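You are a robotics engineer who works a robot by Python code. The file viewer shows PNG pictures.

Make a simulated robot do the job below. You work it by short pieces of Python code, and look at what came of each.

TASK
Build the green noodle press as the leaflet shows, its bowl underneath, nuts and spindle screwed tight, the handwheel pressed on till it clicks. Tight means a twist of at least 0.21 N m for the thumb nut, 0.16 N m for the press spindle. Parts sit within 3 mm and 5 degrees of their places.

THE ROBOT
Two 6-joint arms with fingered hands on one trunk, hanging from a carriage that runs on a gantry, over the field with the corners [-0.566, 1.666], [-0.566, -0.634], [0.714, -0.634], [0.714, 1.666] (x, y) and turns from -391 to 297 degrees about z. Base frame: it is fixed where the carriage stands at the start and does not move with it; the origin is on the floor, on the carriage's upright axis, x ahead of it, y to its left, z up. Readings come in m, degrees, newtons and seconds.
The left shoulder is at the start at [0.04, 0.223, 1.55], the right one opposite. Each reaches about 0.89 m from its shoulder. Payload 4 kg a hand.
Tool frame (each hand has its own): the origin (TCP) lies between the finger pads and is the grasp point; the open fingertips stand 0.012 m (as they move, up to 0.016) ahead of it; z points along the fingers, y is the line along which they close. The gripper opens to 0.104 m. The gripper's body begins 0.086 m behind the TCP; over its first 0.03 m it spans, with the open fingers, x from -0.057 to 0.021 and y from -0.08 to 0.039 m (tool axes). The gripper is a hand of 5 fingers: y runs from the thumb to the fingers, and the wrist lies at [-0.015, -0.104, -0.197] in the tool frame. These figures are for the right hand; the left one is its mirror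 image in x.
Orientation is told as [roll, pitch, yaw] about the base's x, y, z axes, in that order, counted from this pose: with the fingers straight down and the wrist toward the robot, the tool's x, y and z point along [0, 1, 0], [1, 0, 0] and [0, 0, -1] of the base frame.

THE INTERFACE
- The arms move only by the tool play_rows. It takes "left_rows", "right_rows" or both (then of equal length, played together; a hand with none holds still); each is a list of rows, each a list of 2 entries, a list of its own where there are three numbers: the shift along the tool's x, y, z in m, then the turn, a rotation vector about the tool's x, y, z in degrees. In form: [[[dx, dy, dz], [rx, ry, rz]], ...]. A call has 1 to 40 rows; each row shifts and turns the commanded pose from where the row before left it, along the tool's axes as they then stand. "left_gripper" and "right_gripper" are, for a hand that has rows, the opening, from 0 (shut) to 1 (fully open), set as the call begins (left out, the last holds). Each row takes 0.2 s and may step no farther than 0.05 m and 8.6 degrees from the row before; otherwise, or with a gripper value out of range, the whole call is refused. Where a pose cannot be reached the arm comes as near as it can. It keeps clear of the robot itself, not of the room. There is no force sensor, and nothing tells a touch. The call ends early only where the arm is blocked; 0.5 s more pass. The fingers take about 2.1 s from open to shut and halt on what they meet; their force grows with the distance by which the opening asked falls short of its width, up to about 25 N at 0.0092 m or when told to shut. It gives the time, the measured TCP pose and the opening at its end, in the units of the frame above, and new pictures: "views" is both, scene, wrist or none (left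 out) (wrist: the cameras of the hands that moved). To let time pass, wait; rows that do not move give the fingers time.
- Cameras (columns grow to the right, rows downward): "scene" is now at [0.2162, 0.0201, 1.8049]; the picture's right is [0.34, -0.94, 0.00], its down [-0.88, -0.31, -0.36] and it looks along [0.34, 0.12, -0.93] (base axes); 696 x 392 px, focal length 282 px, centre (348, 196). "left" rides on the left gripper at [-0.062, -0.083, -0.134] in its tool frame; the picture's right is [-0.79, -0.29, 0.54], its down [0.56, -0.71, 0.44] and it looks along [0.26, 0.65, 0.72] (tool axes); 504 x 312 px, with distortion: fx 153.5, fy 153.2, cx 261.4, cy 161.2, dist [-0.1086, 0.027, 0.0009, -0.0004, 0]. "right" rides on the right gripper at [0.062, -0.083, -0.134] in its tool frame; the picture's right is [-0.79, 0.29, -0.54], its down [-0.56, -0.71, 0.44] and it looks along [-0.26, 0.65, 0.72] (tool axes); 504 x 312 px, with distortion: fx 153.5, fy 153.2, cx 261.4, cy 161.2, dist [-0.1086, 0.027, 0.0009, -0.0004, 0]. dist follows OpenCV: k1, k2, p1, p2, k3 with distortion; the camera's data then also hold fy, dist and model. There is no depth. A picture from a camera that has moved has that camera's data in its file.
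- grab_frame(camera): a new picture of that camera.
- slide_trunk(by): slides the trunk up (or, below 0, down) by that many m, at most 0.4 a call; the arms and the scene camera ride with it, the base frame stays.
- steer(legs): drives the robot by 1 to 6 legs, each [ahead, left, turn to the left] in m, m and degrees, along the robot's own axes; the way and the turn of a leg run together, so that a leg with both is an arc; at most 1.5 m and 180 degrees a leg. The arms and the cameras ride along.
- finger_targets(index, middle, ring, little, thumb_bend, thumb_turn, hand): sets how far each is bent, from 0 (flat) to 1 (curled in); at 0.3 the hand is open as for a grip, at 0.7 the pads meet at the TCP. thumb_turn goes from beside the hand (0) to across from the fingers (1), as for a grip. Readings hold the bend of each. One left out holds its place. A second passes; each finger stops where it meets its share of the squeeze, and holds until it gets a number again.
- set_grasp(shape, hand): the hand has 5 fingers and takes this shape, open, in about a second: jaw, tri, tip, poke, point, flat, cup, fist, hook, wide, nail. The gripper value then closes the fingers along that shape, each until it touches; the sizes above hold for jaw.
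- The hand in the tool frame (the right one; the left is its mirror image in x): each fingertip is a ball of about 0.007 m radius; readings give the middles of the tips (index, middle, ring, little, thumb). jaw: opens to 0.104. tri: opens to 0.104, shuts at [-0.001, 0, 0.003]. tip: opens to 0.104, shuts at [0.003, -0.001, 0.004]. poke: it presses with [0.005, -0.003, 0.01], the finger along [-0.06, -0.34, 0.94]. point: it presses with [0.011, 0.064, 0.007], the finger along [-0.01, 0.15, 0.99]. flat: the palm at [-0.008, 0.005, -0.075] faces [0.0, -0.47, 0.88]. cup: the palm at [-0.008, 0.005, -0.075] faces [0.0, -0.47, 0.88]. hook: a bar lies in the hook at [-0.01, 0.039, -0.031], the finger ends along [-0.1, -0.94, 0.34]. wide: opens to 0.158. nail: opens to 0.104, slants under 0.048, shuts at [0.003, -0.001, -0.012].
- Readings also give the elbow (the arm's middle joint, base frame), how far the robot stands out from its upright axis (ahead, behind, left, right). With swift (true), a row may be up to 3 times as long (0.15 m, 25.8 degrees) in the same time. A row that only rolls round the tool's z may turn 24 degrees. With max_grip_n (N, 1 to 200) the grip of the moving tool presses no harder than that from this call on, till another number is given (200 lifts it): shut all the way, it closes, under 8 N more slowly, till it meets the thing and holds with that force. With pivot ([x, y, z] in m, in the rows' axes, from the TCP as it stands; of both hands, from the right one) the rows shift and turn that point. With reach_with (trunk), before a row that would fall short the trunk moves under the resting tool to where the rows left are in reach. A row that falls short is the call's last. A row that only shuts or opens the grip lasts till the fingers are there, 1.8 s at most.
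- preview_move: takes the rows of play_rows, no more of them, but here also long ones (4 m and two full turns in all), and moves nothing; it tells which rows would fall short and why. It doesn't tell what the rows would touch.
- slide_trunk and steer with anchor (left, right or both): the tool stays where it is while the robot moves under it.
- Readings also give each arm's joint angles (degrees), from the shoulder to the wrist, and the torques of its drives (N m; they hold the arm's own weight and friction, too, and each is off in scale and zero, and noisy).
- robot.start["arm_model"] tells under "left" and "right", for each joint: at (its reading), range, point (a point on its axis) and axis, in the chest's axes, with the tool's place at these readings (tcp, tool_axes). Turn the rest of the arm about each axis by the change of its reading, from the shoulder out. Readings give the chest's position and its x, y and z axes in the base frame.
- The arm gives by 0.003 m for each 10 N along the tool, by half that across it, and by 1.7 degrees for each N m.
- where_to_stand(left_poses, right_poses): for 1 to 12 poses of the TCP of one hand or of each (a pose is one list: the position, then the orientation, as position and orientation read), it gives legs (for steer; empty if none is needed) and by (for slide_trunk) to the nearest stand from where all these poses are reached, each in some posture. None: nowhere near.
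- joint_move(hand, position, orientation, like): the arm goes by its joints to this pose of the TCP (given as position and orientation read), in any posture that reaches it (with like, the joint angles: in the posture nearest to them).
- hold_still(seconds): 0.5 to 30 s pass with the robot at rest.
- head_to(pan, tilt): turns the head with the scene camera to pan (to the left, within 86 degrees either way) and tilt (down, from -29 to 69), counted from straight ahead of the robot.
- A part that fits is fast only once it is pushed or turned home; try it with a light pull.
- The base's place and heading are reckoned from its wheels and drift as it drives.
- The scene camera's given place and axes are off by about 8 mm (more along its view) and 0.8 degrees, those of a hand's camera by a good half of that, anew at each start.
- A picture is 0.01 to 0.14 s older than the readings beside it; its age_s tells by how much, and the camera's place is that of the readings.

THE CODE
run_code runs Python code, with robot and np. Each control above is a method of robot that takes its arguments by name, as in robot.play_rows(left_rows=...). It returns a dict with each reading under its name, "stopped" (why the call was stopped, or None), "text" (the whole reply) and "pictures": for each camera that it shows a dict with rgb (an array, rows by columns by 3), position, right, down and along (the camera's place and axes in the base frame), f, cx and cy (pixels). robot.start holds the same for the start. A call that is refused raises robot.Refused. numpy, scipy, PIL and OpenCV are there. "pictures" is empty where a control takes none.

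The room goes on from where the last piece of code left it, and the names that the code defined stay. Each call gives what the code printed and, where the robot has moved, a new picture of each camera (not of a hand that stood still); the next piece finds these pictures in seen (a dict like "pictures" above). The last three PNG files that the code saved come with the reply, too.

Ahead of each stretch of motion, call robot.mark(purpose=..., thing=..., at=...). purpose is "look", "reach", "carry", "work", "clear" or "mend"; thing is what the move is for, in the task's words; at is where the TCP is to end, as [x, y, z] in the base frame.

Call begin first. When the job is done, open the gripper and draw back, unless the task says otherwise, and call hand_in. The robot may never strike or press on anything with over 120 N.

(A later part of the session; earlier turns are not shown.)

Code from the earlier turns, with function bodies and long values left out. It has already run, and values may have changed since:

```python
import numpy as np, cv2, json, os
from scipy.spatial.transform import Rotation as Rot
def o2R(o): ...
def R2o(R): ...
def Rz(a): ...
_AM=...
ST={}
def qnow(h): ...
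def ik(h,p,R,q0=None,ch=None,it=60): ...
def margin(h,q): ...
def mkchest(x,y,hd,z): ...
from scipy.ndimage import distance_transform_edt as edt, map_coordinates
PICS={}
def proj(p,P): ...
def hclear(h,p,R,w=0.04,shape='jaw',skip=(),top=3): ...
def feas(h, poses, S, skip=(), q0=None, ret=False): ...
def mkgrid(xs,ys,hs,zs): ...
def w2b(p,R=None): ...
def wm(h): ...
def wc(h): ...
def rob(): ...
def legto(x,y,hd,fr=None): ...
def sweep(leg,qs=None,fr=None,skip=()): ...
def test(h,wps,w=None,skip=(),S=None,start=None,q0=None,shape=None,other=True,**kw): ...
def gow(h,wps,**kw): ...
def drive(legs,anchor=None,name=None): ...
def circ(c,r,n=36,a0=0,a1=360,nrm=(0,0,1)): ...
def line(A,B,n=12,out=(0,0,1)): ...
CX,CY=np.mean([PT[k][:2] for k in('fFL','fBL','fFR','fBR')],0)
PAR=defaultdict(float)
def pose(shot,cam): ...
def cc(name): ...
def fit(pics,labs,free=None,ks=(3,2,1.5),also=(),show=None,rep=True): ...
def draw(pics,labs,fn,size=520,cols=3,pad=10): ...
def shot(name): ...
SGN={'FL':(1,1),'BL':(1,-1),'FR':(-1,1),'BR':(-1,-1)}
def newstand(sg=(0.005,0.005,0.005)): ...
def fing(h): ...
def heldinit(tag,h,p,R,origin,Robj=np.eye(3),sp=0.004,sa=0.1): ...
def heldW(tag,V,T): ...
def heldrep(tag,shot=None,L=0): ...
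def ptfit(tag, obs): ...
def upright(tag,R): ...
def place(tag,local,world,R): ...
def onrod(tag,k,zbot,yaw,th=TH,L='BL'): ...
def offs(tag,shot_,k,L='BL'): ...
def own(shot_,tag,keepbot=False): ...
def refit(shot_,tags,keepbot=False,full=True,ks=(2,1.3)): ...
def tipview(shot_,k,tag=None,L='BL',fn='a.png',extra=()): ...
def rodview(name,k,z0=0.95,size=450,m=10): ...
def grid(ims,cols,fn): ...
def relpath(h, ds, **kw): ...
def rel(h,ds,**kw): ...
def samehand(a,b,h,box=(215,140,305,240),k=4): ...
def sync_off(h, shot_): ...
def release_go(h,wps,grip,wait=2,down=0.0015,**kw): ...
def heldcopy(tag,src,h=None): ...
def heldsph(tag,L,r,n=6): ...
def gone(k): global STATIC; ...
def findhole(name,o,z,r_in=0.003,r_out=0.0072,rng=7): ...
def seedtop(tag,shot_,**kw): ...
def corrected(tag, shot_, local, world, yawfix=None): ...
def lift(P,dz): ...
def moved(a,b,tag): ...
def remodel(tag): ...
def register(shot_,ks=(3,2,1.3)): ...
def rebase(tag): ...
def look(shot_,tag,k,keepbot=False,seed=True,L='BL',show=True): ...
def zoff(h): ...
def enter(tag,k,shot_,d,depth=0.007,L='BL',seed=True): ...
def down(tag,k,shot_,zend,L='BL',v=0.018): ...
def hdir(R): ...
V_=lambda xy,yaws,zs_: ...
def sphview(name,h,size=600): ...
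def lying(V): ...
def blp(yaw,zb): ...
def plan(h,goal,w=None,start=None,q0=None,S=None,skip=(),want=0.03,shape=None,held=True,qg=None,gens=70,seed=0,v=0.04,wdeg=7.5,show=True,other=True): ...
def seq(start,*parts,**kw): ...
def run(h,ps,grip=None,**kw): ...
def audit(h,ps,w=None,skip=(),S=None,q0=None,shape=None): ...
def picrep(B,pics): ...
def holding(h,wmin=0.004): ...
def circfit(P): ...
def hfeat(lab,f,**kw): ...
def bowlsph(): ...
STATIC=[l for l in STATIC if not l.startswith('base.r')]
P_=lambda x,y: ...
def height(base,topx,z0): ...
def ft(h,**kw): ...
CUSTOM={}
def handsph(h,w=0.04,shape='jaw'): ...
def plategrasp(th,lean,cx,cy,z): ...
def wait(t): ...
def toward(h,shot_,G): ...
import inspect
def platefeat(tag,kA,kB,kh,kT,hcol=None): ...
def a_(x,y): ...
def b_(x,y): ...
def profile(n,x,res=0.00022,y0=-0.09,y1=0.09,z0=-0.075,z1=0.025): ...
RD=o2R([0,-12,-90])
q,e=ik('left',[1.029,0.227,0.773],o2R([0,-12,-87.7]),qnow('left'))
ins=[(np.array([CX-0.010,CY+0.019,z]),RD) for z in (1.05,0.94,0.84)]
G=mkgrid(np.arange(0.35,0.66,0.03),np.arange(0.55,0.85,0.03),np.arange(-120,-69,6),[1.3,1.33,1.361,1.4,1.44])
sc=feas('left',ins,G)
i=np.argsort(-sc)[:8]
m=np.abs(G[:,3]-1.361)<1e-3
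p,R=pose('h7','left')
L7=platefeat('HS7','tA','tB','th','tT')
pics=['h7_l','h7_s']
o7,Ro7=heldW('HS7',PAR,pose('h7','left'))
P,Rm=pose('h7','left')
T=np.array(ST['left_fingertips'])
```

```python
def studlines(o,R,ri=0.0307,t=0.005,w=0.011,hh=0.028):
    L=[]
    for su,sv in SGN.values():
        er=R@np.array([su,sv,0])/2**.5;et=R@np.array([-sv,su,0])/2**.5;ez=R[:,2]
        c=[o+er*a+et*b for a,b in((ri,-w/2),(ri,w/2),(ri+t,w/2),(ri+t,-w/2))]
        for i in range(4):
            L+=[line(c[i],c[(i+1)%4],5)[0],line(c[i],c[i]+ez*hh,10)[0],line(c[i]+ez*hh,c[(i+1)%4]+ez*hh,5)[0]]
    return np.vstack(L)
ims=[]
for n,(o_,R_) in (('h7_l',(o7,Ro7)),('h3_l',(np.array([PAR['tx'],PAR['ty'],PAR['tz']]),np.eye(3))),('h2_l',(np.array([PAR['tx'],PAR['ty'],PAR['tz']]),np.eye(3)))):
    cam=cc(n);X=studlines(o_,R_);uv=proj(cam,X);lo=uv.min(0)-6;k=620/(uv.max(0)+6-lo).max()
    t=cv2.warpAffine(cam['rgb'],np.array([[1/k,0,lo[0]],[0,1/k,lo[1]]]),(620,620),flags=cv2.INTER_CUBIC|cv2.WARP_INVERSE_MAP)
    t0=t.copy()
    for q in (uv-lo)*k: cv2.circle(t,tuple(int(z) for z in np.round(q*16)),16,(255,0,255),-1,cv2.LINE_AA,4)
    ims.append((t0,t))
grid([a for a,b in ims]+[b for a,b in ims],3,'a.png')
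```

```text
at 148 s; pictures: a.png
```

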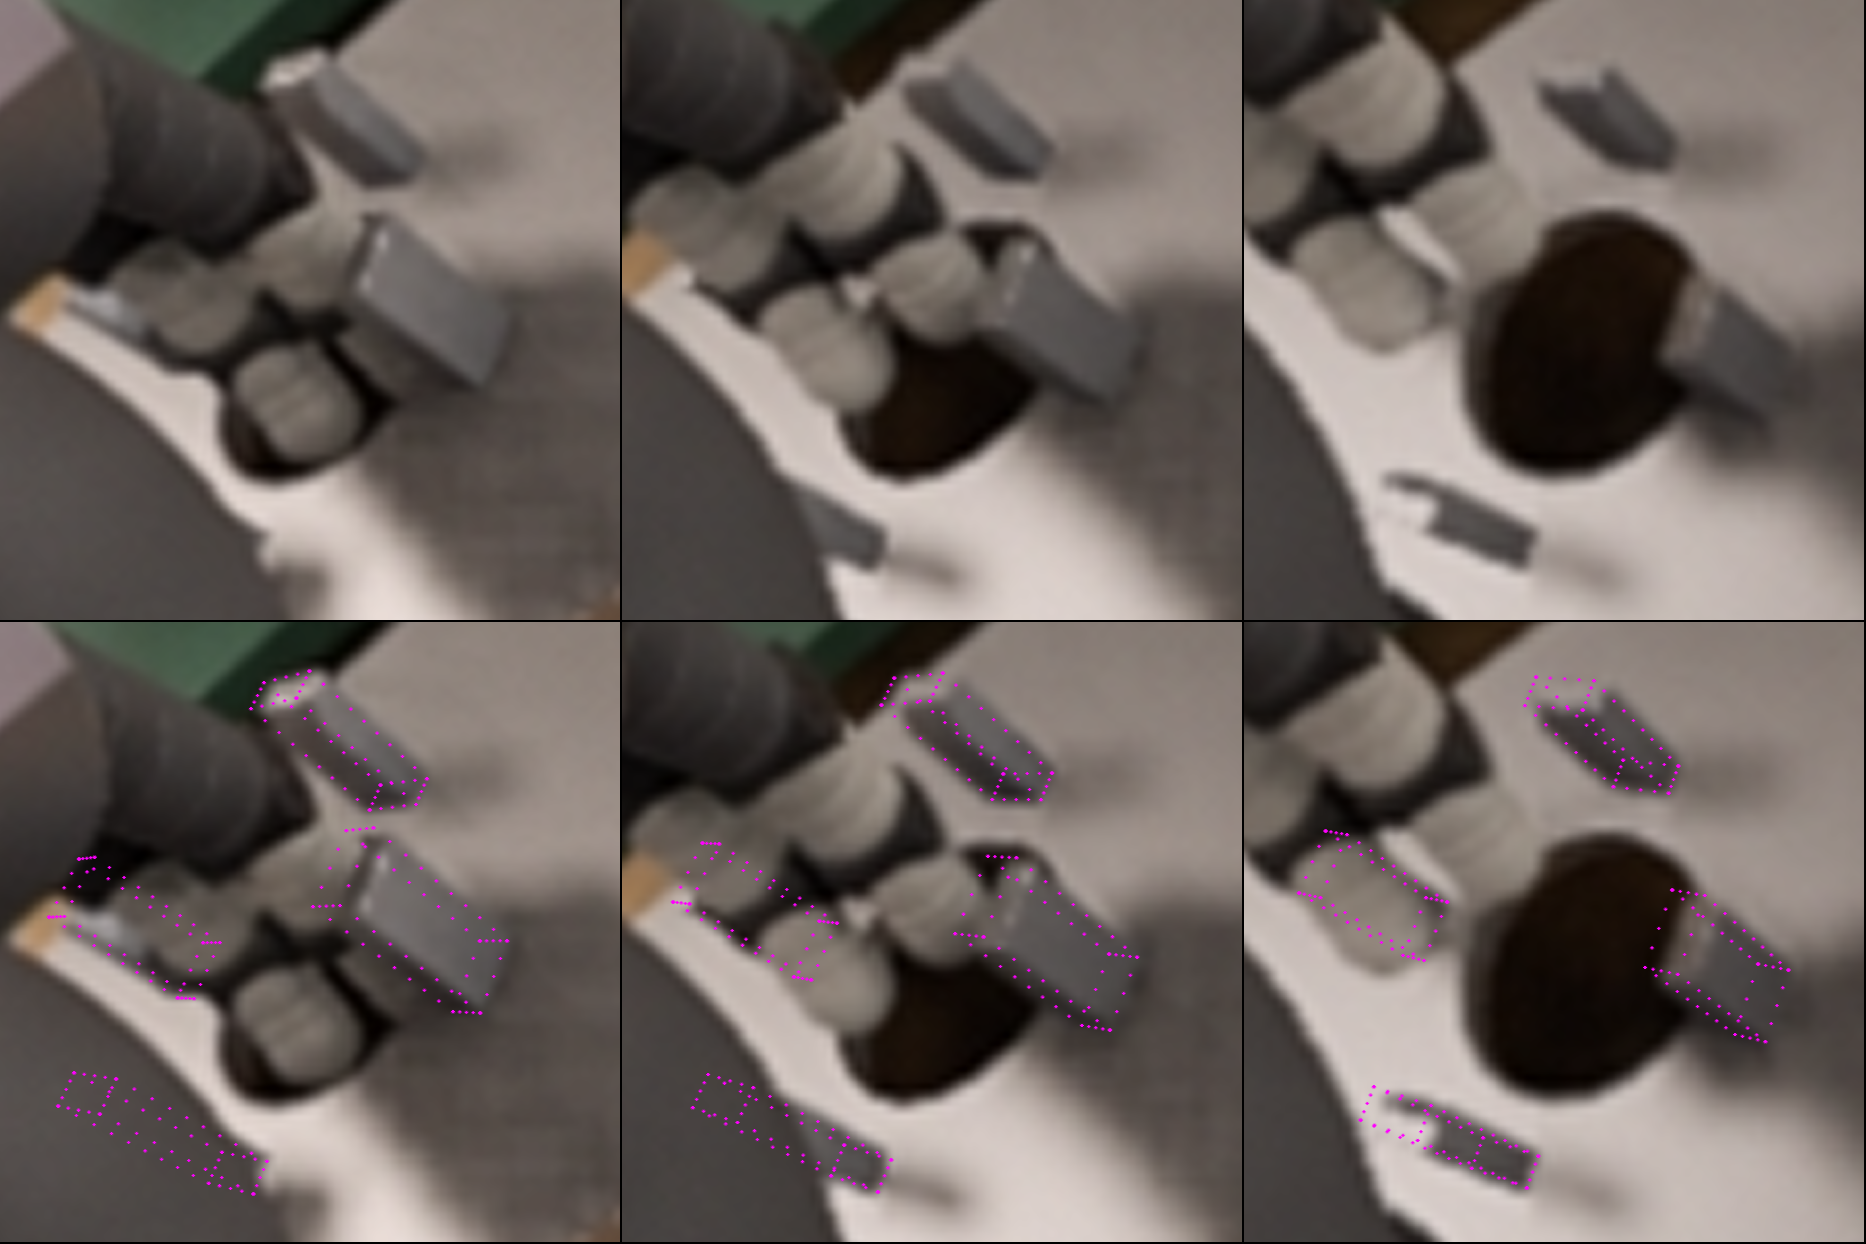

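```python
Zp=Rz(2.81);op=np.array([1.0400,0.2098,0.7693])
RD1=Zp@o2R([0,-12,-90])
GD=op+Zp@np.array([-0.0100,0.019,0.0035])
p,R=wc('left')
wps=[(p+[0,-0.001,0.042],R),(GD+[0,0,0.036],RD1)]
test('left',wps,w=0.07,v=0.025)
robot.mark(purpose='mend',thing='steel plate',at=[float(v) for v in w2b(GD)])
gow('left',wps,v=0.025,blend=0.008)
ft('left',index=0.255,middle=0.255,ring=0.255,thumb_bend=0.26)
shot('h8')
p,R=pose('h8','left')
heldinit('HS8','left',p,R,op,Zp,sp=0.01,sa=0.15)
L8=platefeat('HS8','tA','tB','th','tT')
pics=['h8_l','h8_s']
B=fit(pics,L8+STATIC,free=lambda k:k.startswith(('HS8:','j:h8')),ks=(3,1.8,1.3))
draw(pics,L8,'a.png',size=900,cols=2)
o8,Ro8=heldW('HS8',PAR,pose('h8','left'));print(o8,Rot.from_matrix(Ro8).as_rotvec(degrees=True))
P,Rm=pose('h8','left');T=np.array(ST['left_fingertips'])
print([(Ro8.T@(P+Rm@t-o8)*1000).round(1) for t in T])
```

```text
left rows 5 err 0.0000 margin 42 jump 8 q5 -14 other 0.474 [-22.  50.  81.  58. -14.  -6.] [(0.0147, 'table', 't4'), (0.0541, 'green', 'ring'), (0.188, 'oring', 'd0')]
left t 149.1 p [1.0284 0.2277 0.8093] o [  0.4 -11.7 -87.3] w 0.0861 | off mm [-1.  -0.4  0.5] deg [ 0.32 -0.38 -0.02]
[0.28, 0.25, 0.25, 0.26, 0.36, 1.0] [[-11.0, 60.9, 1.0], [9.7, 67.8, 2.4], [31.6, 67.4, -2.0], [54.2, 57.5, -20.0], [3.5, -63.5, 0.3]] 0.1107 None
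h8_l 162 med 0.13 jit [ 0.2 -0.1  1.4] [0.26 0.08 0.13]
h8_s 377 med 0.13 jit [-0.2  0.4  0.3] [-0.   -0.   -0.01]
[1.0394 0.2099 0.77  ] [0.1927 0.1208 2.9643]
[array([-21.4, -40.9,  51.3]), array([ -0.7, -47.9,  51.4]), array([ 21.1, -46.7,  55.8]), array([ 43.7, -33.4,  71.6]), array([-6.5, 81.1, 26.9])]
at 150 s; pictures: scene, left, a.png
```

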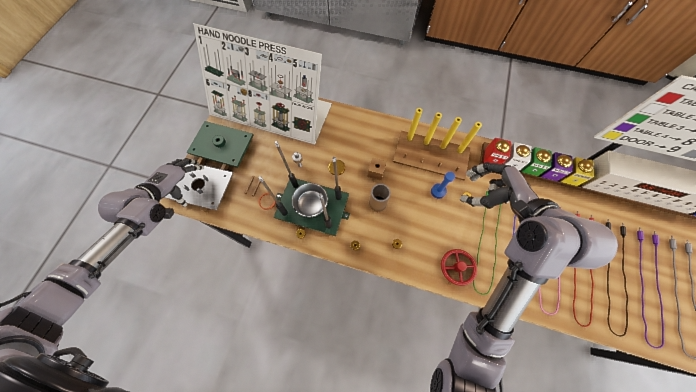

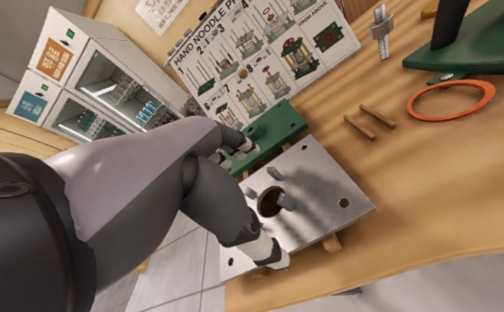

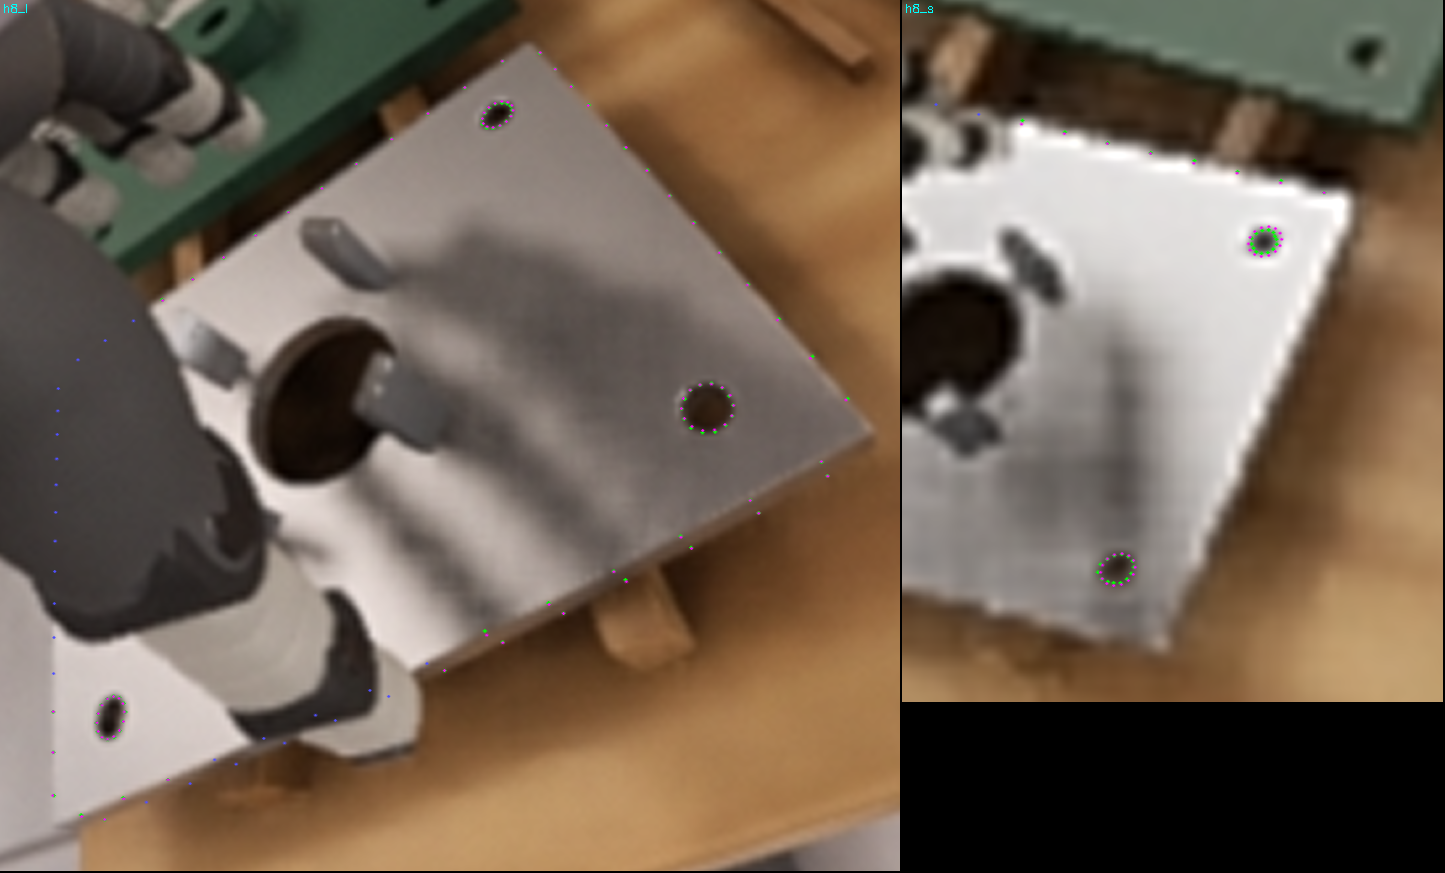

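```python
robot.mark(purpose='reach',thing='steel plate',at=[float(v) for v in w2b(wc('left')[0]+[0,-0.0015,-0.0385])])
rel('left',[[0,-0.0015,-0.012],[0,-0.0015,-0.0385]],v=0.014)
def fitplate(n,src,static=True,ks=(3,1.8,1.3),rel_=False,show=True,cams='ls'):
    tag='HS'+n;p,R=pose(n,'left')
    o_,R_=heldW(src[0],PAR,pose(n if rel_ else src[1],'left'))
    heldinit(tag,'left',p,R,o_,R_,sp=0.01,sa=0.15)
    L=platefeat(tag,'tA','tB','th','tT');pics=[n+'_'+c_ for c_ in cams]
    fit(pics,L+STATIC,free=lambda k:k.startswith((tag+':','j:'+n+':')),ks=ks)
    if show: draw(pics,L,'a.png',size=800 if len(pics)<3 else 600,cols=3)
    o_,R_=heldW(tag,PAR,pose(n,'left'));print('plate',o_,Rot.from_matrix(R_).as_rotvec(degrees=True));heldrep(tag)
    P,Rm=pose(n,'left');T=np.array(PICS[n+'_l']['st']['left_fingertips'])
    print('tips',[(R_.T@(P+Rm@t-o_)*1000).round(1).tolist() for t in T],PICS[n+'_l']['st']['left_bend'])
    return tag,n
shot('h9');cur=fitplate('h9',('HS8','h8'))
```

```text
left t 151.7 p [1.0286 0.2259 0.77  ] o [  0.4 -11.7 -87.3] w 0.1151 | off mm [-0.8 -0.7 -0.3] deg [ 0.32 -0.38 -0.02]
h9_l 132 med 0.16 jit [0.7 0.1 1.3] [-0.1  -0.15 -0.13]
h9_s 382 med 0.11 jit [-0.2  0.3  0.5] [-0.01 -0.   -0.01]
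plate [1.0405 0.2101 0.7691] [-0.237  -0.3238  2.7241]
HSh9 d [ 0.4  0.  -2.3] rot [-0.33 -0.29 -0.11] sd [0.06 0.1  0.11] [0.11 0.11 0.06]
tips [[-23.3, -48.4, 16.4], [-1.3, -50.1, 13.0], [20.6, -48.9, 17.3], [43.2, -35.7, 33.0], [-7.0, 79.0, -11.3]] [0.24, 0.25, 0.25, 0.26, 0.21, 1.0]
at 152 s; pictures: scene, left, a.png
```

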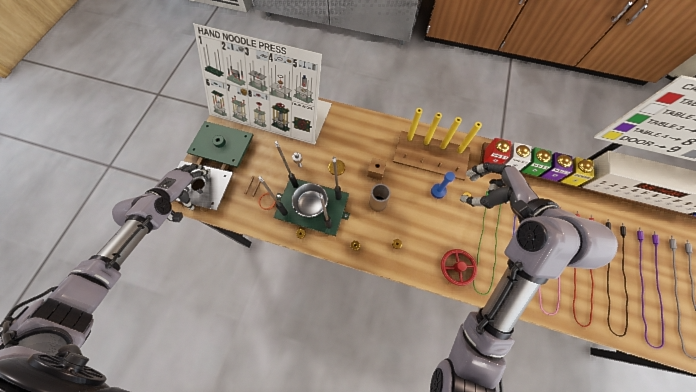

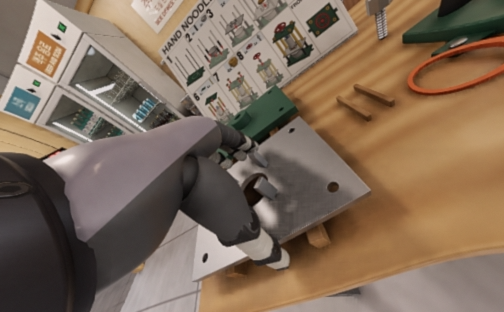

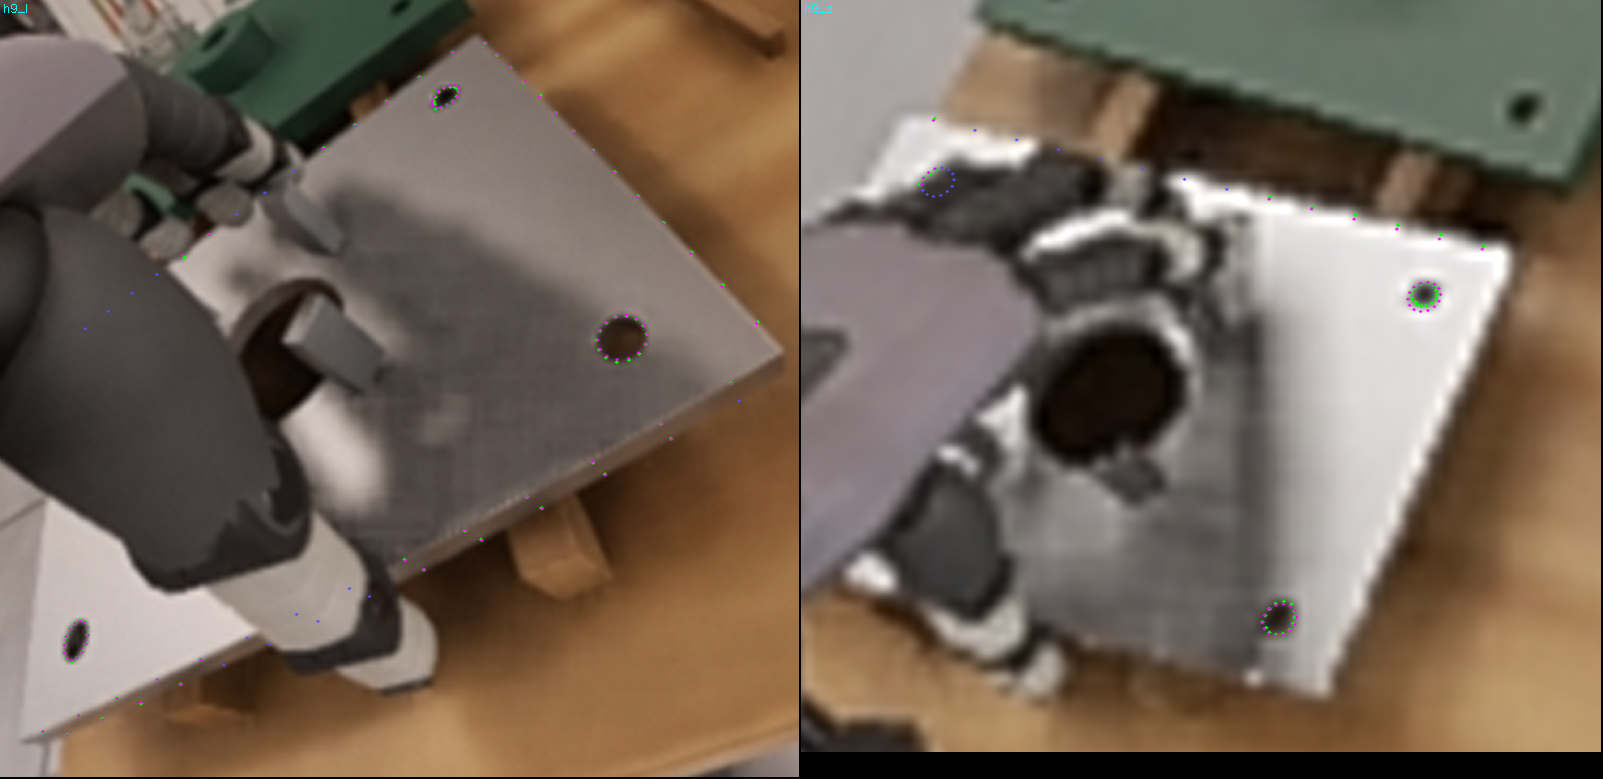

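```python
ft('left',index=0.45,ring=0.45,thumb_bend=0.42)
shot('i0');cur=fitplate('i0',cur)
print(ST['left_joint torques'])
```

```text
[0.32, 0.25, 0.46, 0.26, 0.38, 0.99] [[-11.1, 57.0, 2.8], [9.7, 67.8, 2.4], [28.7, 37.0, 3.2], [54.2, 57.5, -20.0], [2.7, -56.3, 1.2]] 0.099 None
i0_l 73 med 0.22 jit [ 0.3 -0.3  0.9] [0.04 0.11 0.15]
i0_s 369 med 0.12 jit [-0.3  0.4  0.5] [ 0.01 -0.01 -0.01]
plate [1.0405 0.2101 0.7673] [ 0.082  -0.1092  3.3364]
HSi0 d [-0.3  0.3 -2.6] rot [0.28 0.1  0.46] sd [0.15 0.22 0.37] [0.36 0.28 0.15]
tips [[-24.3, -39.5, 12.5], [-3.6, -50.2, 15.2], [15.7, -20.4, 8.1], [41.0, -36.0, 35.1], [-9.4, 71.5, -9.2]] [0.32, 0.25, 0.46, 0.26, 0.38, 0.99]
[5.8, 15.44, -0.46, 3.38, -0.82, 0.91, -0.02]
at 153 s; pictures: scene, left, a.png
```

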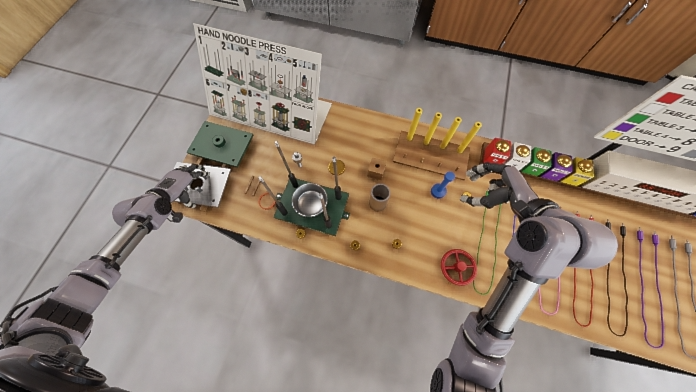

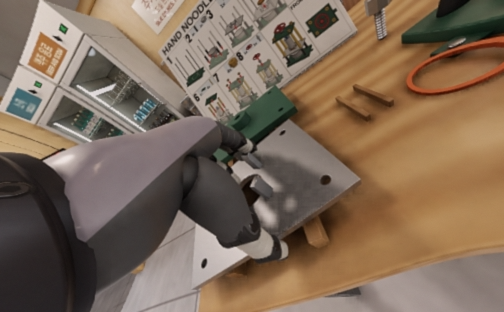

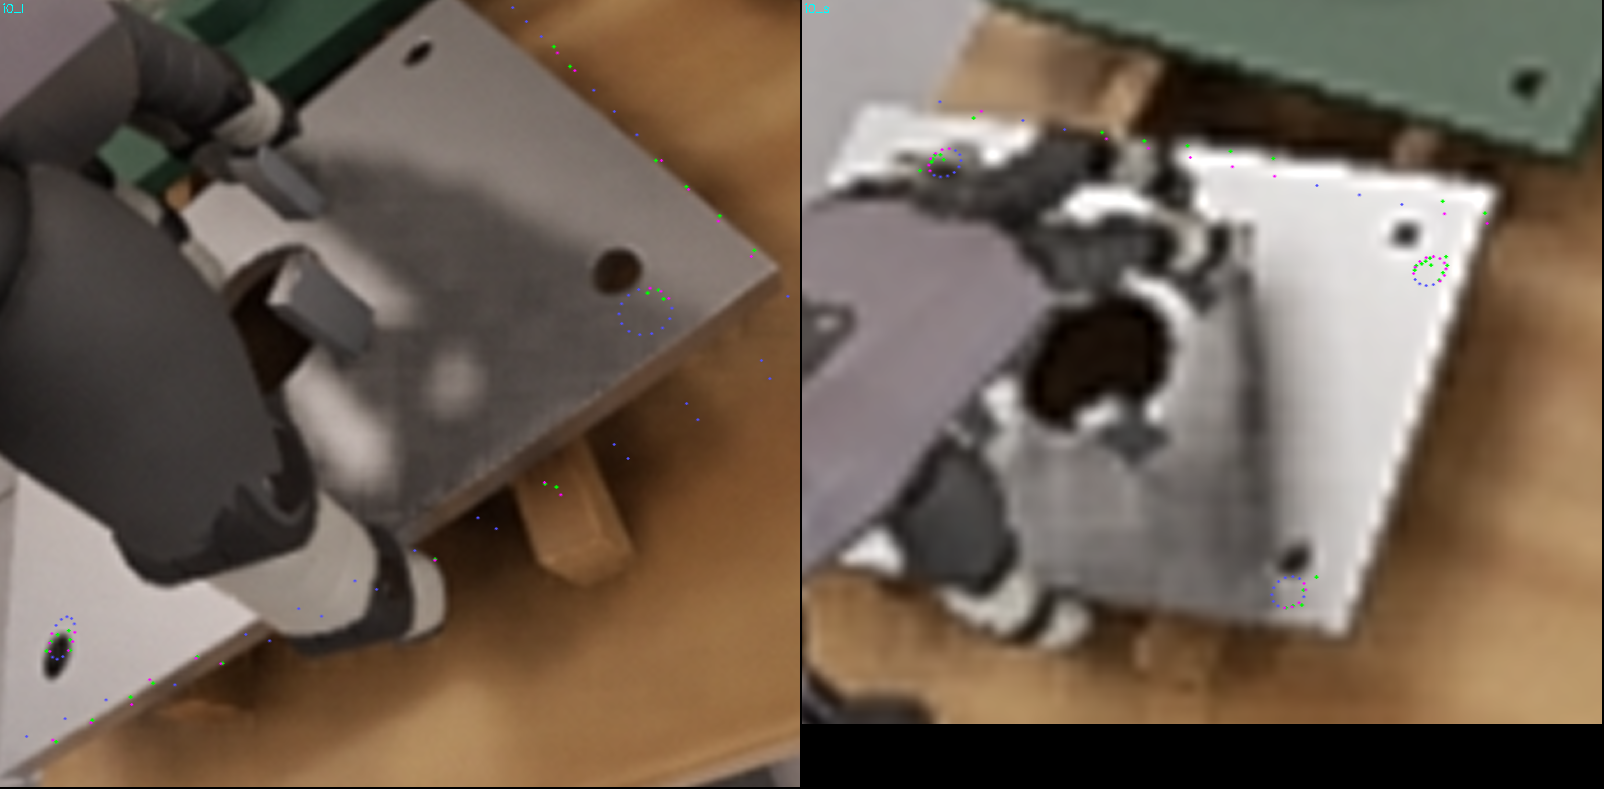

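```python
def pick(n,box,k,pts): return [(box[0]+x/k,box[1]+y/k) for x,y in pts]
# seed from a coarse search over yaw and shift, by edge strength
def seedplate(n,o0,R0,cam='l',yaws=np.arange(-14,15,1.),d=np.arange(-0.012,0.0121,0.001)):
    c_=cc(n+'_'+cam);g=cv2.GaussianBlur(c_['rgb'].astype(np.float32).mean(2),(0,0),0.8);best=[]
    H=np.array([[su*.075,sv*.05,0] for su,sv in((-1,1),(-1,-1),(1,1))]);ring=circ([0,0,0],0.008,10)[0]
    for a_ in yaws:
        R_=Rz(a_)@R0
        for dx in d:
            for dy in d:
                Pp=o0+[dx,dy,0]+H@R_.T;uv=proj(c_,np.vstack([Pp]+[p_+ring for p_ in Pp]));v=map_coordinates(g,uv.T[::-1],order=1)
                best.append((sum(1-v[i]/v[3+10*i:13+10*i].mean() for i in range(3)),a_,dx,dy))
    s_,a_,dx,dy=max(best);print('seed',round(s_,2),a_,dx,dy);return o0+[dx,dy,0],Rz(a_)@R0
o_,R_=seedplate('i0',np.array([1.0405,0.2101,0.7691]),Rz(2.7))
heldinit('tmp','left',*pose('i0','left'),o_,R_)
cur=fitplate('i0',('tmp','i0'))
ims=[]
o_,R_=heldW(cur[0],PAR,pose('i0','left'));P,Rm=pose('i0','left');T=np.array(ST['left_fingertips'])
for n in ('i0_l','i0_s'):
    cam=cc(n);X=studlines(o_,R_);uv=proj(cam,X);lo=uv.min(0)-(16 if n[-1]=='l' else 8);k=800/(uv.max(0)+8-lo).max()
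    t=cv2.warpAffine(cam['rgb'],np.array([[1/k,0,lo[0]],[0,1/k,lo[1]]]),(800,800),flags=cv2.INTER_CUBIC|cv2.WARP_INVERSE_MAP)
    t=np.clip((t/255.)**0.75*290,0,255).astype(np.uint8)
    for q in (uv-lo)*k: cv2.circle(t,tuple(int(z) for z in np.round(q*16)),16,(255,0,255),-1,cv2.LINE_AA,4)
    for i in range(5):
        c_=P+Rm@T[i]
        for q in (proj(cam,circ(c_,0.007,24,nrm=c_-cam['position'])[0])-lo)*k: cv2.circle(t,tuple(int(z) for z in np.round(q*16)),16,(0,255,0),-1,cv2.LINE_AA,4)
    ims.append(t)
grid(ims,2,'b.png')
```

```text
seed 2.28 6.0 0.004000000000000014 -0.0019999999999999914
i0_l 133 med 0.15 jit [ 0.6 -0.3  1.2] [0.11 0.14 0.08]
i0_s 391 med 0.12 jit [-0.3  0.3  0.3] [ 0. -0. -0.]
plate [1.0451 0.2083 0.7695] [-0.0559 -0.0741  8.4628]
HSi0 d [0.3 0.2 0.1] rot [-0.14 -0.09 -0.17] sd [0.06 0.11 0.11] [0.11 0.11 0.07]
tips [[-31.8, -34.9, 10.5], [-12.1, -47.4, 13.1], [9.8, -19.5, 6.2], [33.6, -37.3, 33.1], [-6.8, 74.4, -10.8]] [0.32, 0.25, 0.46, 0.26, 0.38, 0.99]
at 153 s; pictures: a.png, b.png
```

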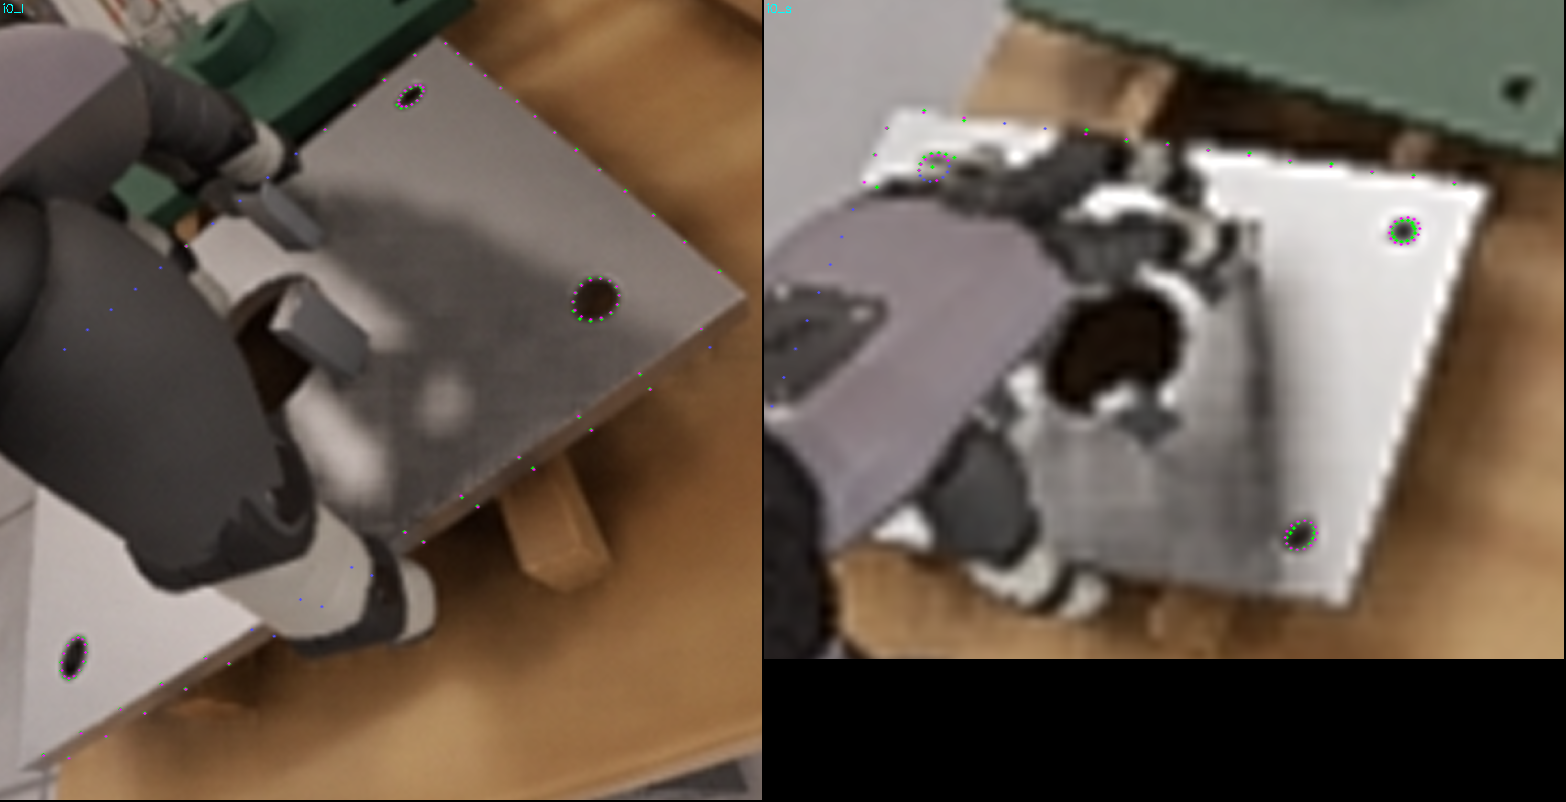

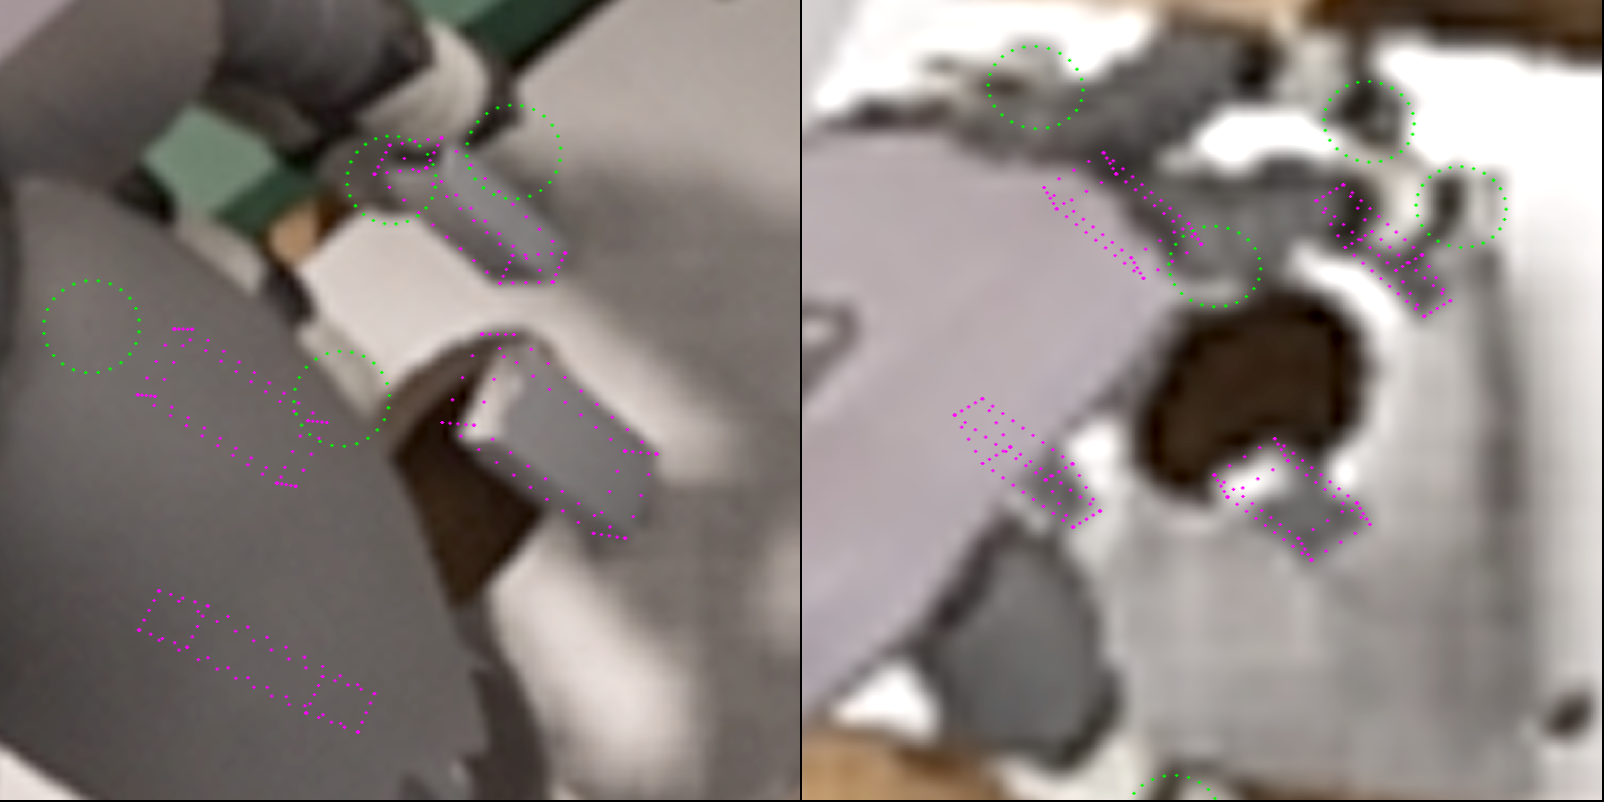

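```python
op,Ro=heldW(cur[0],PAR,pose('i0','left'));yawp=8.46;Zp=Rz(yawp);op=np.array([op[0],op[1],0.7693])
RP=Zp@o2R([0,-17.5,-90]);GP=op+Zp@np.array([-0.0101,0.0437,0.0056])
print(R2o(RP),GP)
for t in ([-8,31,5],[28,31,3],[1,-31,4],[-8.5,39,4],[28.8,39,2],[2,-39,3],[9.7,67.8,2.4],[54.2,57.5,-20]): print((Zp.T@(GP+RP@np.array(t)/1000-op)*1000).round(1))
p,R=wc('left')
wps=[(p+[-0.001,0,0.03],R),(GP+[0,0,0.028],RP)]
test('left',wps+[(GP,RP)],w=0.07,v=0.02)
for z in (0.84,0.94,1.05):
    S=np.array([0.39,0.70,-93,1.361]);q,e=ik('left',[CX-0.010,CY+0.0437,z],o2R([0,-17.5,-90]),qnow('left'),mkchest(*S));print(z,q.round(0),round(e,4),margin('left',q))
print(hclear('left',[CX-0.010,CY+0.0437,0.842],o2R([0,-17.5,-90]),0.066,'jaw',top=5))
```

```text
[  0.   -17.5  -81.54] [1.0287 0.2501 0.7749]
[-18.1  12.6  10.2]
[17.9 13.2 12.1]
[-9.1 72.1 -7.5]
[-18.6   5.3  13.5]
[18.7  5.9 15.4]
[-8.1 80.  -9. ]
[ -0.4 -21.7  23.7]
[44.1 -5.1 42. ]
left rows 6 err 0.0000 margin 41 jump 21 q5 -1 other 0.464 [-22.  42.  76.  45.  -3.   2.] [(0.0111, 'table', 't4'), (0.0467, 'green', 'ring'), (0.1829, 'oring', 't0')]
0.84 [-10.   1. 101.  -3. -37.   5.] 0.0 23.997253570510352
0.94 [ -9.   1. 119.  -2. -55.   4.] 0.0 24.3868653147601
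1.05 [  0.   2. 133.  -1. -78.   4.] 0.0 11.483346243124856
[(0.0224, 'rodFL', 'f3'), (0.0283, 'bowl', 't4'), (0.0383, 'rodFR', 'palm'), (0.0395, 'rodBL', 'ring'), (0.0422, 'SFL', 'f3')]
at 153 s; pictures: none, as the robot has not moved
```

```python
RI=o2R([0,-17.5,-90]);PI=np.array([CX-0.0101,CY+0.0437,0])
ins=[(PI+[0,0,z],RI) for z in (1.055,0.94,0.84)]
pk=[(GP+[0,0,0.03],RP),(GP,RP)]
G=mkgrid(np.arange(0.36,0.60,0.02),np.arange(0.60,0.85,0.02),np.arange(-111,-80,3),[1.27,1.30,1.33,1.361])
s1=feas('left',ins,G);s2=feas('left',pk,G);t=np.minimum(s1,s2)
for z in (1.27,1.30,1.33,1.361):
    k=np.where(np.abs(G[:,3]-z)<1e-3)[0];i=k[np.argsort(-t[k])[:4]];print(np.c_[G[i],s1[i],s2[i]].round(3))
print(rob())
```

```text
[[  0.38    0.82  -90.      1.27   22.587  22.263]
 [  0.36    0.78  -87.      1.27   22.042  23.81 ]
 [  0.36    0.8   -90.      1.27   25.762  21.992]
 [  0.36    0.76  -87.      1.27   21.825  22.49 ]]
[[  0.36    0.76  -87.      1.3    22.258  21.926]
 [  0.36    0.76  -90.      1.3    20.231  19.205]
 [  0.38    0.8   -90.      1.3    22.559  19.203]
 [  0.36    0.74  -87.      1.3    18.946  20.372]]
[[  0.36    0.74  -90.      1.33   18.081  17.271]
 [  0.38    0.76  -87.      1.33   17.113  17.724]
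 [  0.36    0.72  -84.      1.33   17.086  19.002]
 [  0.38    0.76  -90.      1.33   22.186  17.043]]
[[  0.38    0.72  -87.      1.361  16.917  16.63 ]
 [  0.4     0.76  -90.      1.361  17.319  14.902]
 [  0.38    0.7   -87.      1.361  15.527  14.798]
 [  0.36    0.68  -84.      1.361  14.144  15.695]]
[  0.4451   0.6392 -93.       1.3609]
at 153 s; pictures: none, as the robot has not moved
```

```python
robot.mark(purpose='mend',thing='steel plate',at=[float(v) for v in w2b(GP)])
ft('left',index=0.275,ring=0.44,thumb_bend=0.29)
p,R=wc('left')
Rh=Zp@o2R([0,-12,-90])
wps=[(p+[-0.001,0,0.031],R),(GP+[0,0,0.034],Rh)]
gow('left',wps,v=0.025,blend=0.008)
ft('left',index=0.455,ring=0.45,thumb_bend=0.46)
leg=legto(0.38,0.72,-87);print(leg);sweep(leg)
r=drive([leg],anchor='left');newstand()
shot('i1');register('i1')
print(wm('left')[0],R2o(wm('left')[1]),qnow('left'))
cur=fitplate('i1',cur,ks=(4,2.5,1.8,1.3))
```

```text
[0.26, 0.25, 0.44, 0.26, 0.34, 1.0] [[-11.7, 64.8, 1.2], [9.7, 67.8, 2.4], [28.8, 40.9, 1.5], [54.2, 57.5, -20.0], [4.2, -62.5, -0.1]] 0.1125 None
left t 155.2 p [1.0293 0.249  0.8079] o [  0.2 -12.  -81.7] w 0.1094 | off mm [ 0.3 -0.9 -1. ] deg [ 0.03 -0.19 -0.11]
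[0.39, 0.25, 0.45, 0.26, 0.49, 1.0] [[-11.4, 47.7, 4.9], [9.7, 67.8, 2.4], [28.9, 39.8, 0.0], [54.2, 57.5, -20.0], [1.2, -39.4, 3.3]] 0.0724 None
[-0.0808369314433737, -0.0652298011151975, 6.0]
sweep left [(0.0479, 'table', 't4'), (0.0858, 'green', 'ring'), (0.1965, 'oring', 't0')]
sweep right [(0.1799, 'plunger', 't1'), (0.2524, 'barrel', 't1'), (0.253, 'wheel', 'f3')]
left t 159.1 p [1.0292 0.2477 0.8086] o [  0.2 -12.  -81.7] w 0.0646 | off mm [0. 0. 0.] deg [0. 0. 0.]
right t 159.1 p [0.2621 0.1809 1.0518] o [ 39.9   0.2 -92. ] w 0.0446 | off mm [0. 0. 0.] deg [0. 0. 0.]
robot [0.379, 0.7185, -87.3] stand 8 []
i1_s 343 med 0.12 jit [0.  0.  0.3] [-0.   -0.02 -0.03]
i1_l 67 med 0.24 jit [0.1 0.2 1.7] [0.05 0.06 0.2 ]
i1_r 250 med 0.20 jit [-0.1 -0.3  0.5] [-0.01 -0.01  0.  ]
stand 8 [-0.9  0.5] 0.037
[1.0283 0.2484 0.8086] [  0.2    -12.     -81.6632] [ 13.1  40.   53.1  68.3 -29.9 -36.7]
i1_l 140 med 0.16 jit [-0.  -0.2  1.8] [0.09 0.04 0.16]
i1_s 383 med 0.13 jit [-0.1  0.1  0.4] [-0.   -0.01 -0.01]
plate [1.0448 0.2094 0.7709] [ 0.3331 -0.2956  8.5698]
HSi1 d [0.  1.5 1.4] rot [ 0.33 -0.23  0.15] sd [0.08 0.25 0.38] [0.16 0.2  0.09]
tips [[-19.4, 1.8, 42.9], [-0.8, -25.2, 50.4], [18.4, 2.6, 46.8], [43.8, -10.5, 70.0], [-9.6, 80.3, 27.8]] [0.45, 0.25, 0.45, 0.26, 0.45, 1.0]
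at 159 s; pictures: scene, right, left, a.png
```

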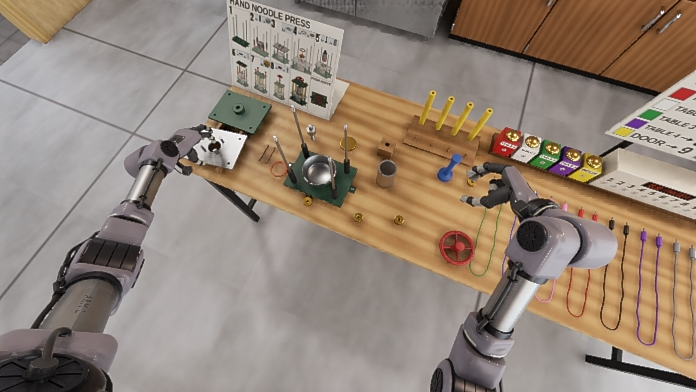

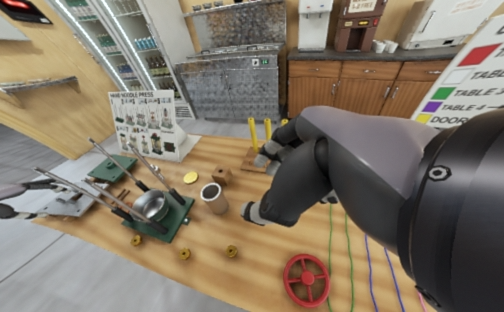

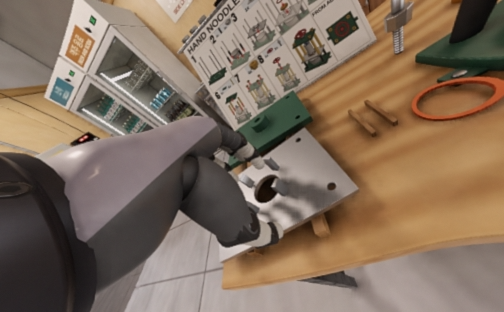

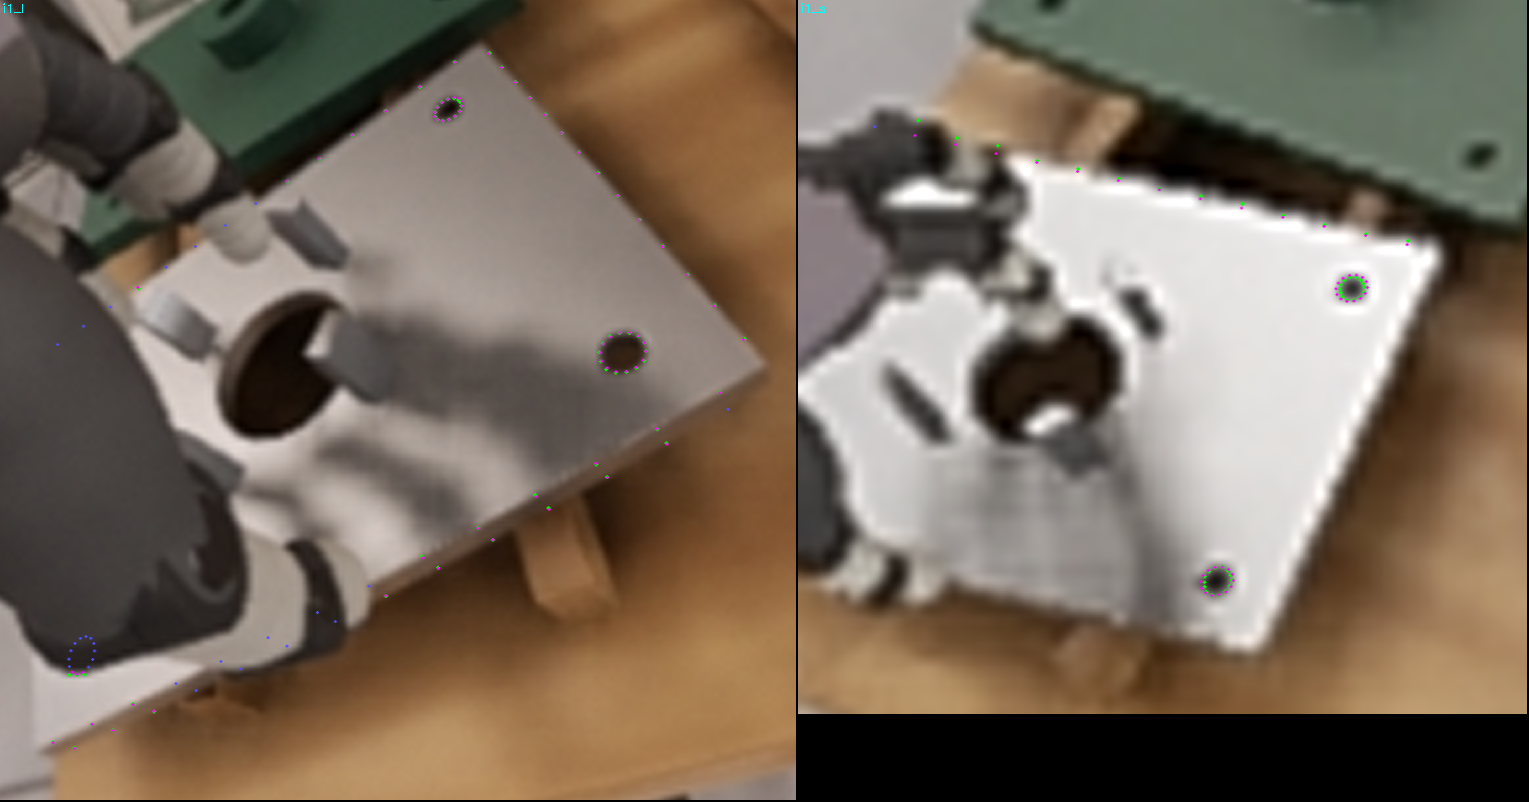

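```python
def relgoal(h,n,Pd,Rd):
    Pm,Rm=pose(n,h);pc,Rc=wc(h);return pc+(np.array(Pd)-Pm),Rd@Rm.T@Rc
o_,R_=heldW(cur[0],PAR,pose('i1','left'));Zp=Rz(8.55)
G=relgoal('left','i1',o_+Zp@np.array([-0.0098,0.0447,0.0056]),Zp@o2R([0,-17.5,-90]));print(G[0],R2o(G[1]))
wps=[lift(G,0.02),G]
test('left',wps,w=0.065,v=0.014)
robot.mark(purpose='reach',thing='steel plate',at=[float(v) for v in w2b(G[0])])
gow('left',wps,v=0.014,blend=0.01)
shot('i2');cur=fitplate('i2',cur)
```

```text
[1.0286 0.2518 0.7756] [  0.0719 -17.6067 -81.5946]
left rows 4 err 0.0000 margin 38 jump 13 q5 -25 other 0.451 [ 17.  39.  40.  95. -26. -67.] [(0.0125, 'table', 't4'), (0.0724, 'green', 'ring'), (0.1874, 'oring', 't0')]
left t 160.5 p [1.0284 0.2537 0.7747] o [  0.  -17.7 -81.6] w 0.0646 | off mm [-1.2  2.6 -0.9] deg [-0.1   0.05  0.01]
i2_l 125 med 0.20 jit [2.  0.7 1.6] [-0.   -0.11 -0.1 ]
i2_s 393 med 0.12 jit [0.1 0.2 0.4] [-0.01 -0.01 -0.  ]
plate [1.0457 0.2093 0.769 ] [-0.2428 -0.1263  8.2371]
HSi2 d [-1.1 -0.7 -3.6] rot [-0.54  0.32 -0.23] sd [0.07 0.2  0.16] [0.1  0.11 0.09]
tips [[-18.5, 8.0, 15.2], [0.1, -18.2, 25.2], [19.3, 9.2, 19.1], [44.6, -1.7, 43.5], [-9.0, 83.4, -7.6]] [0.45, 0.25, 0.45, 0.26, 0.45, 1.0]
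at 160 s; pictures: scene, left, a.png
```

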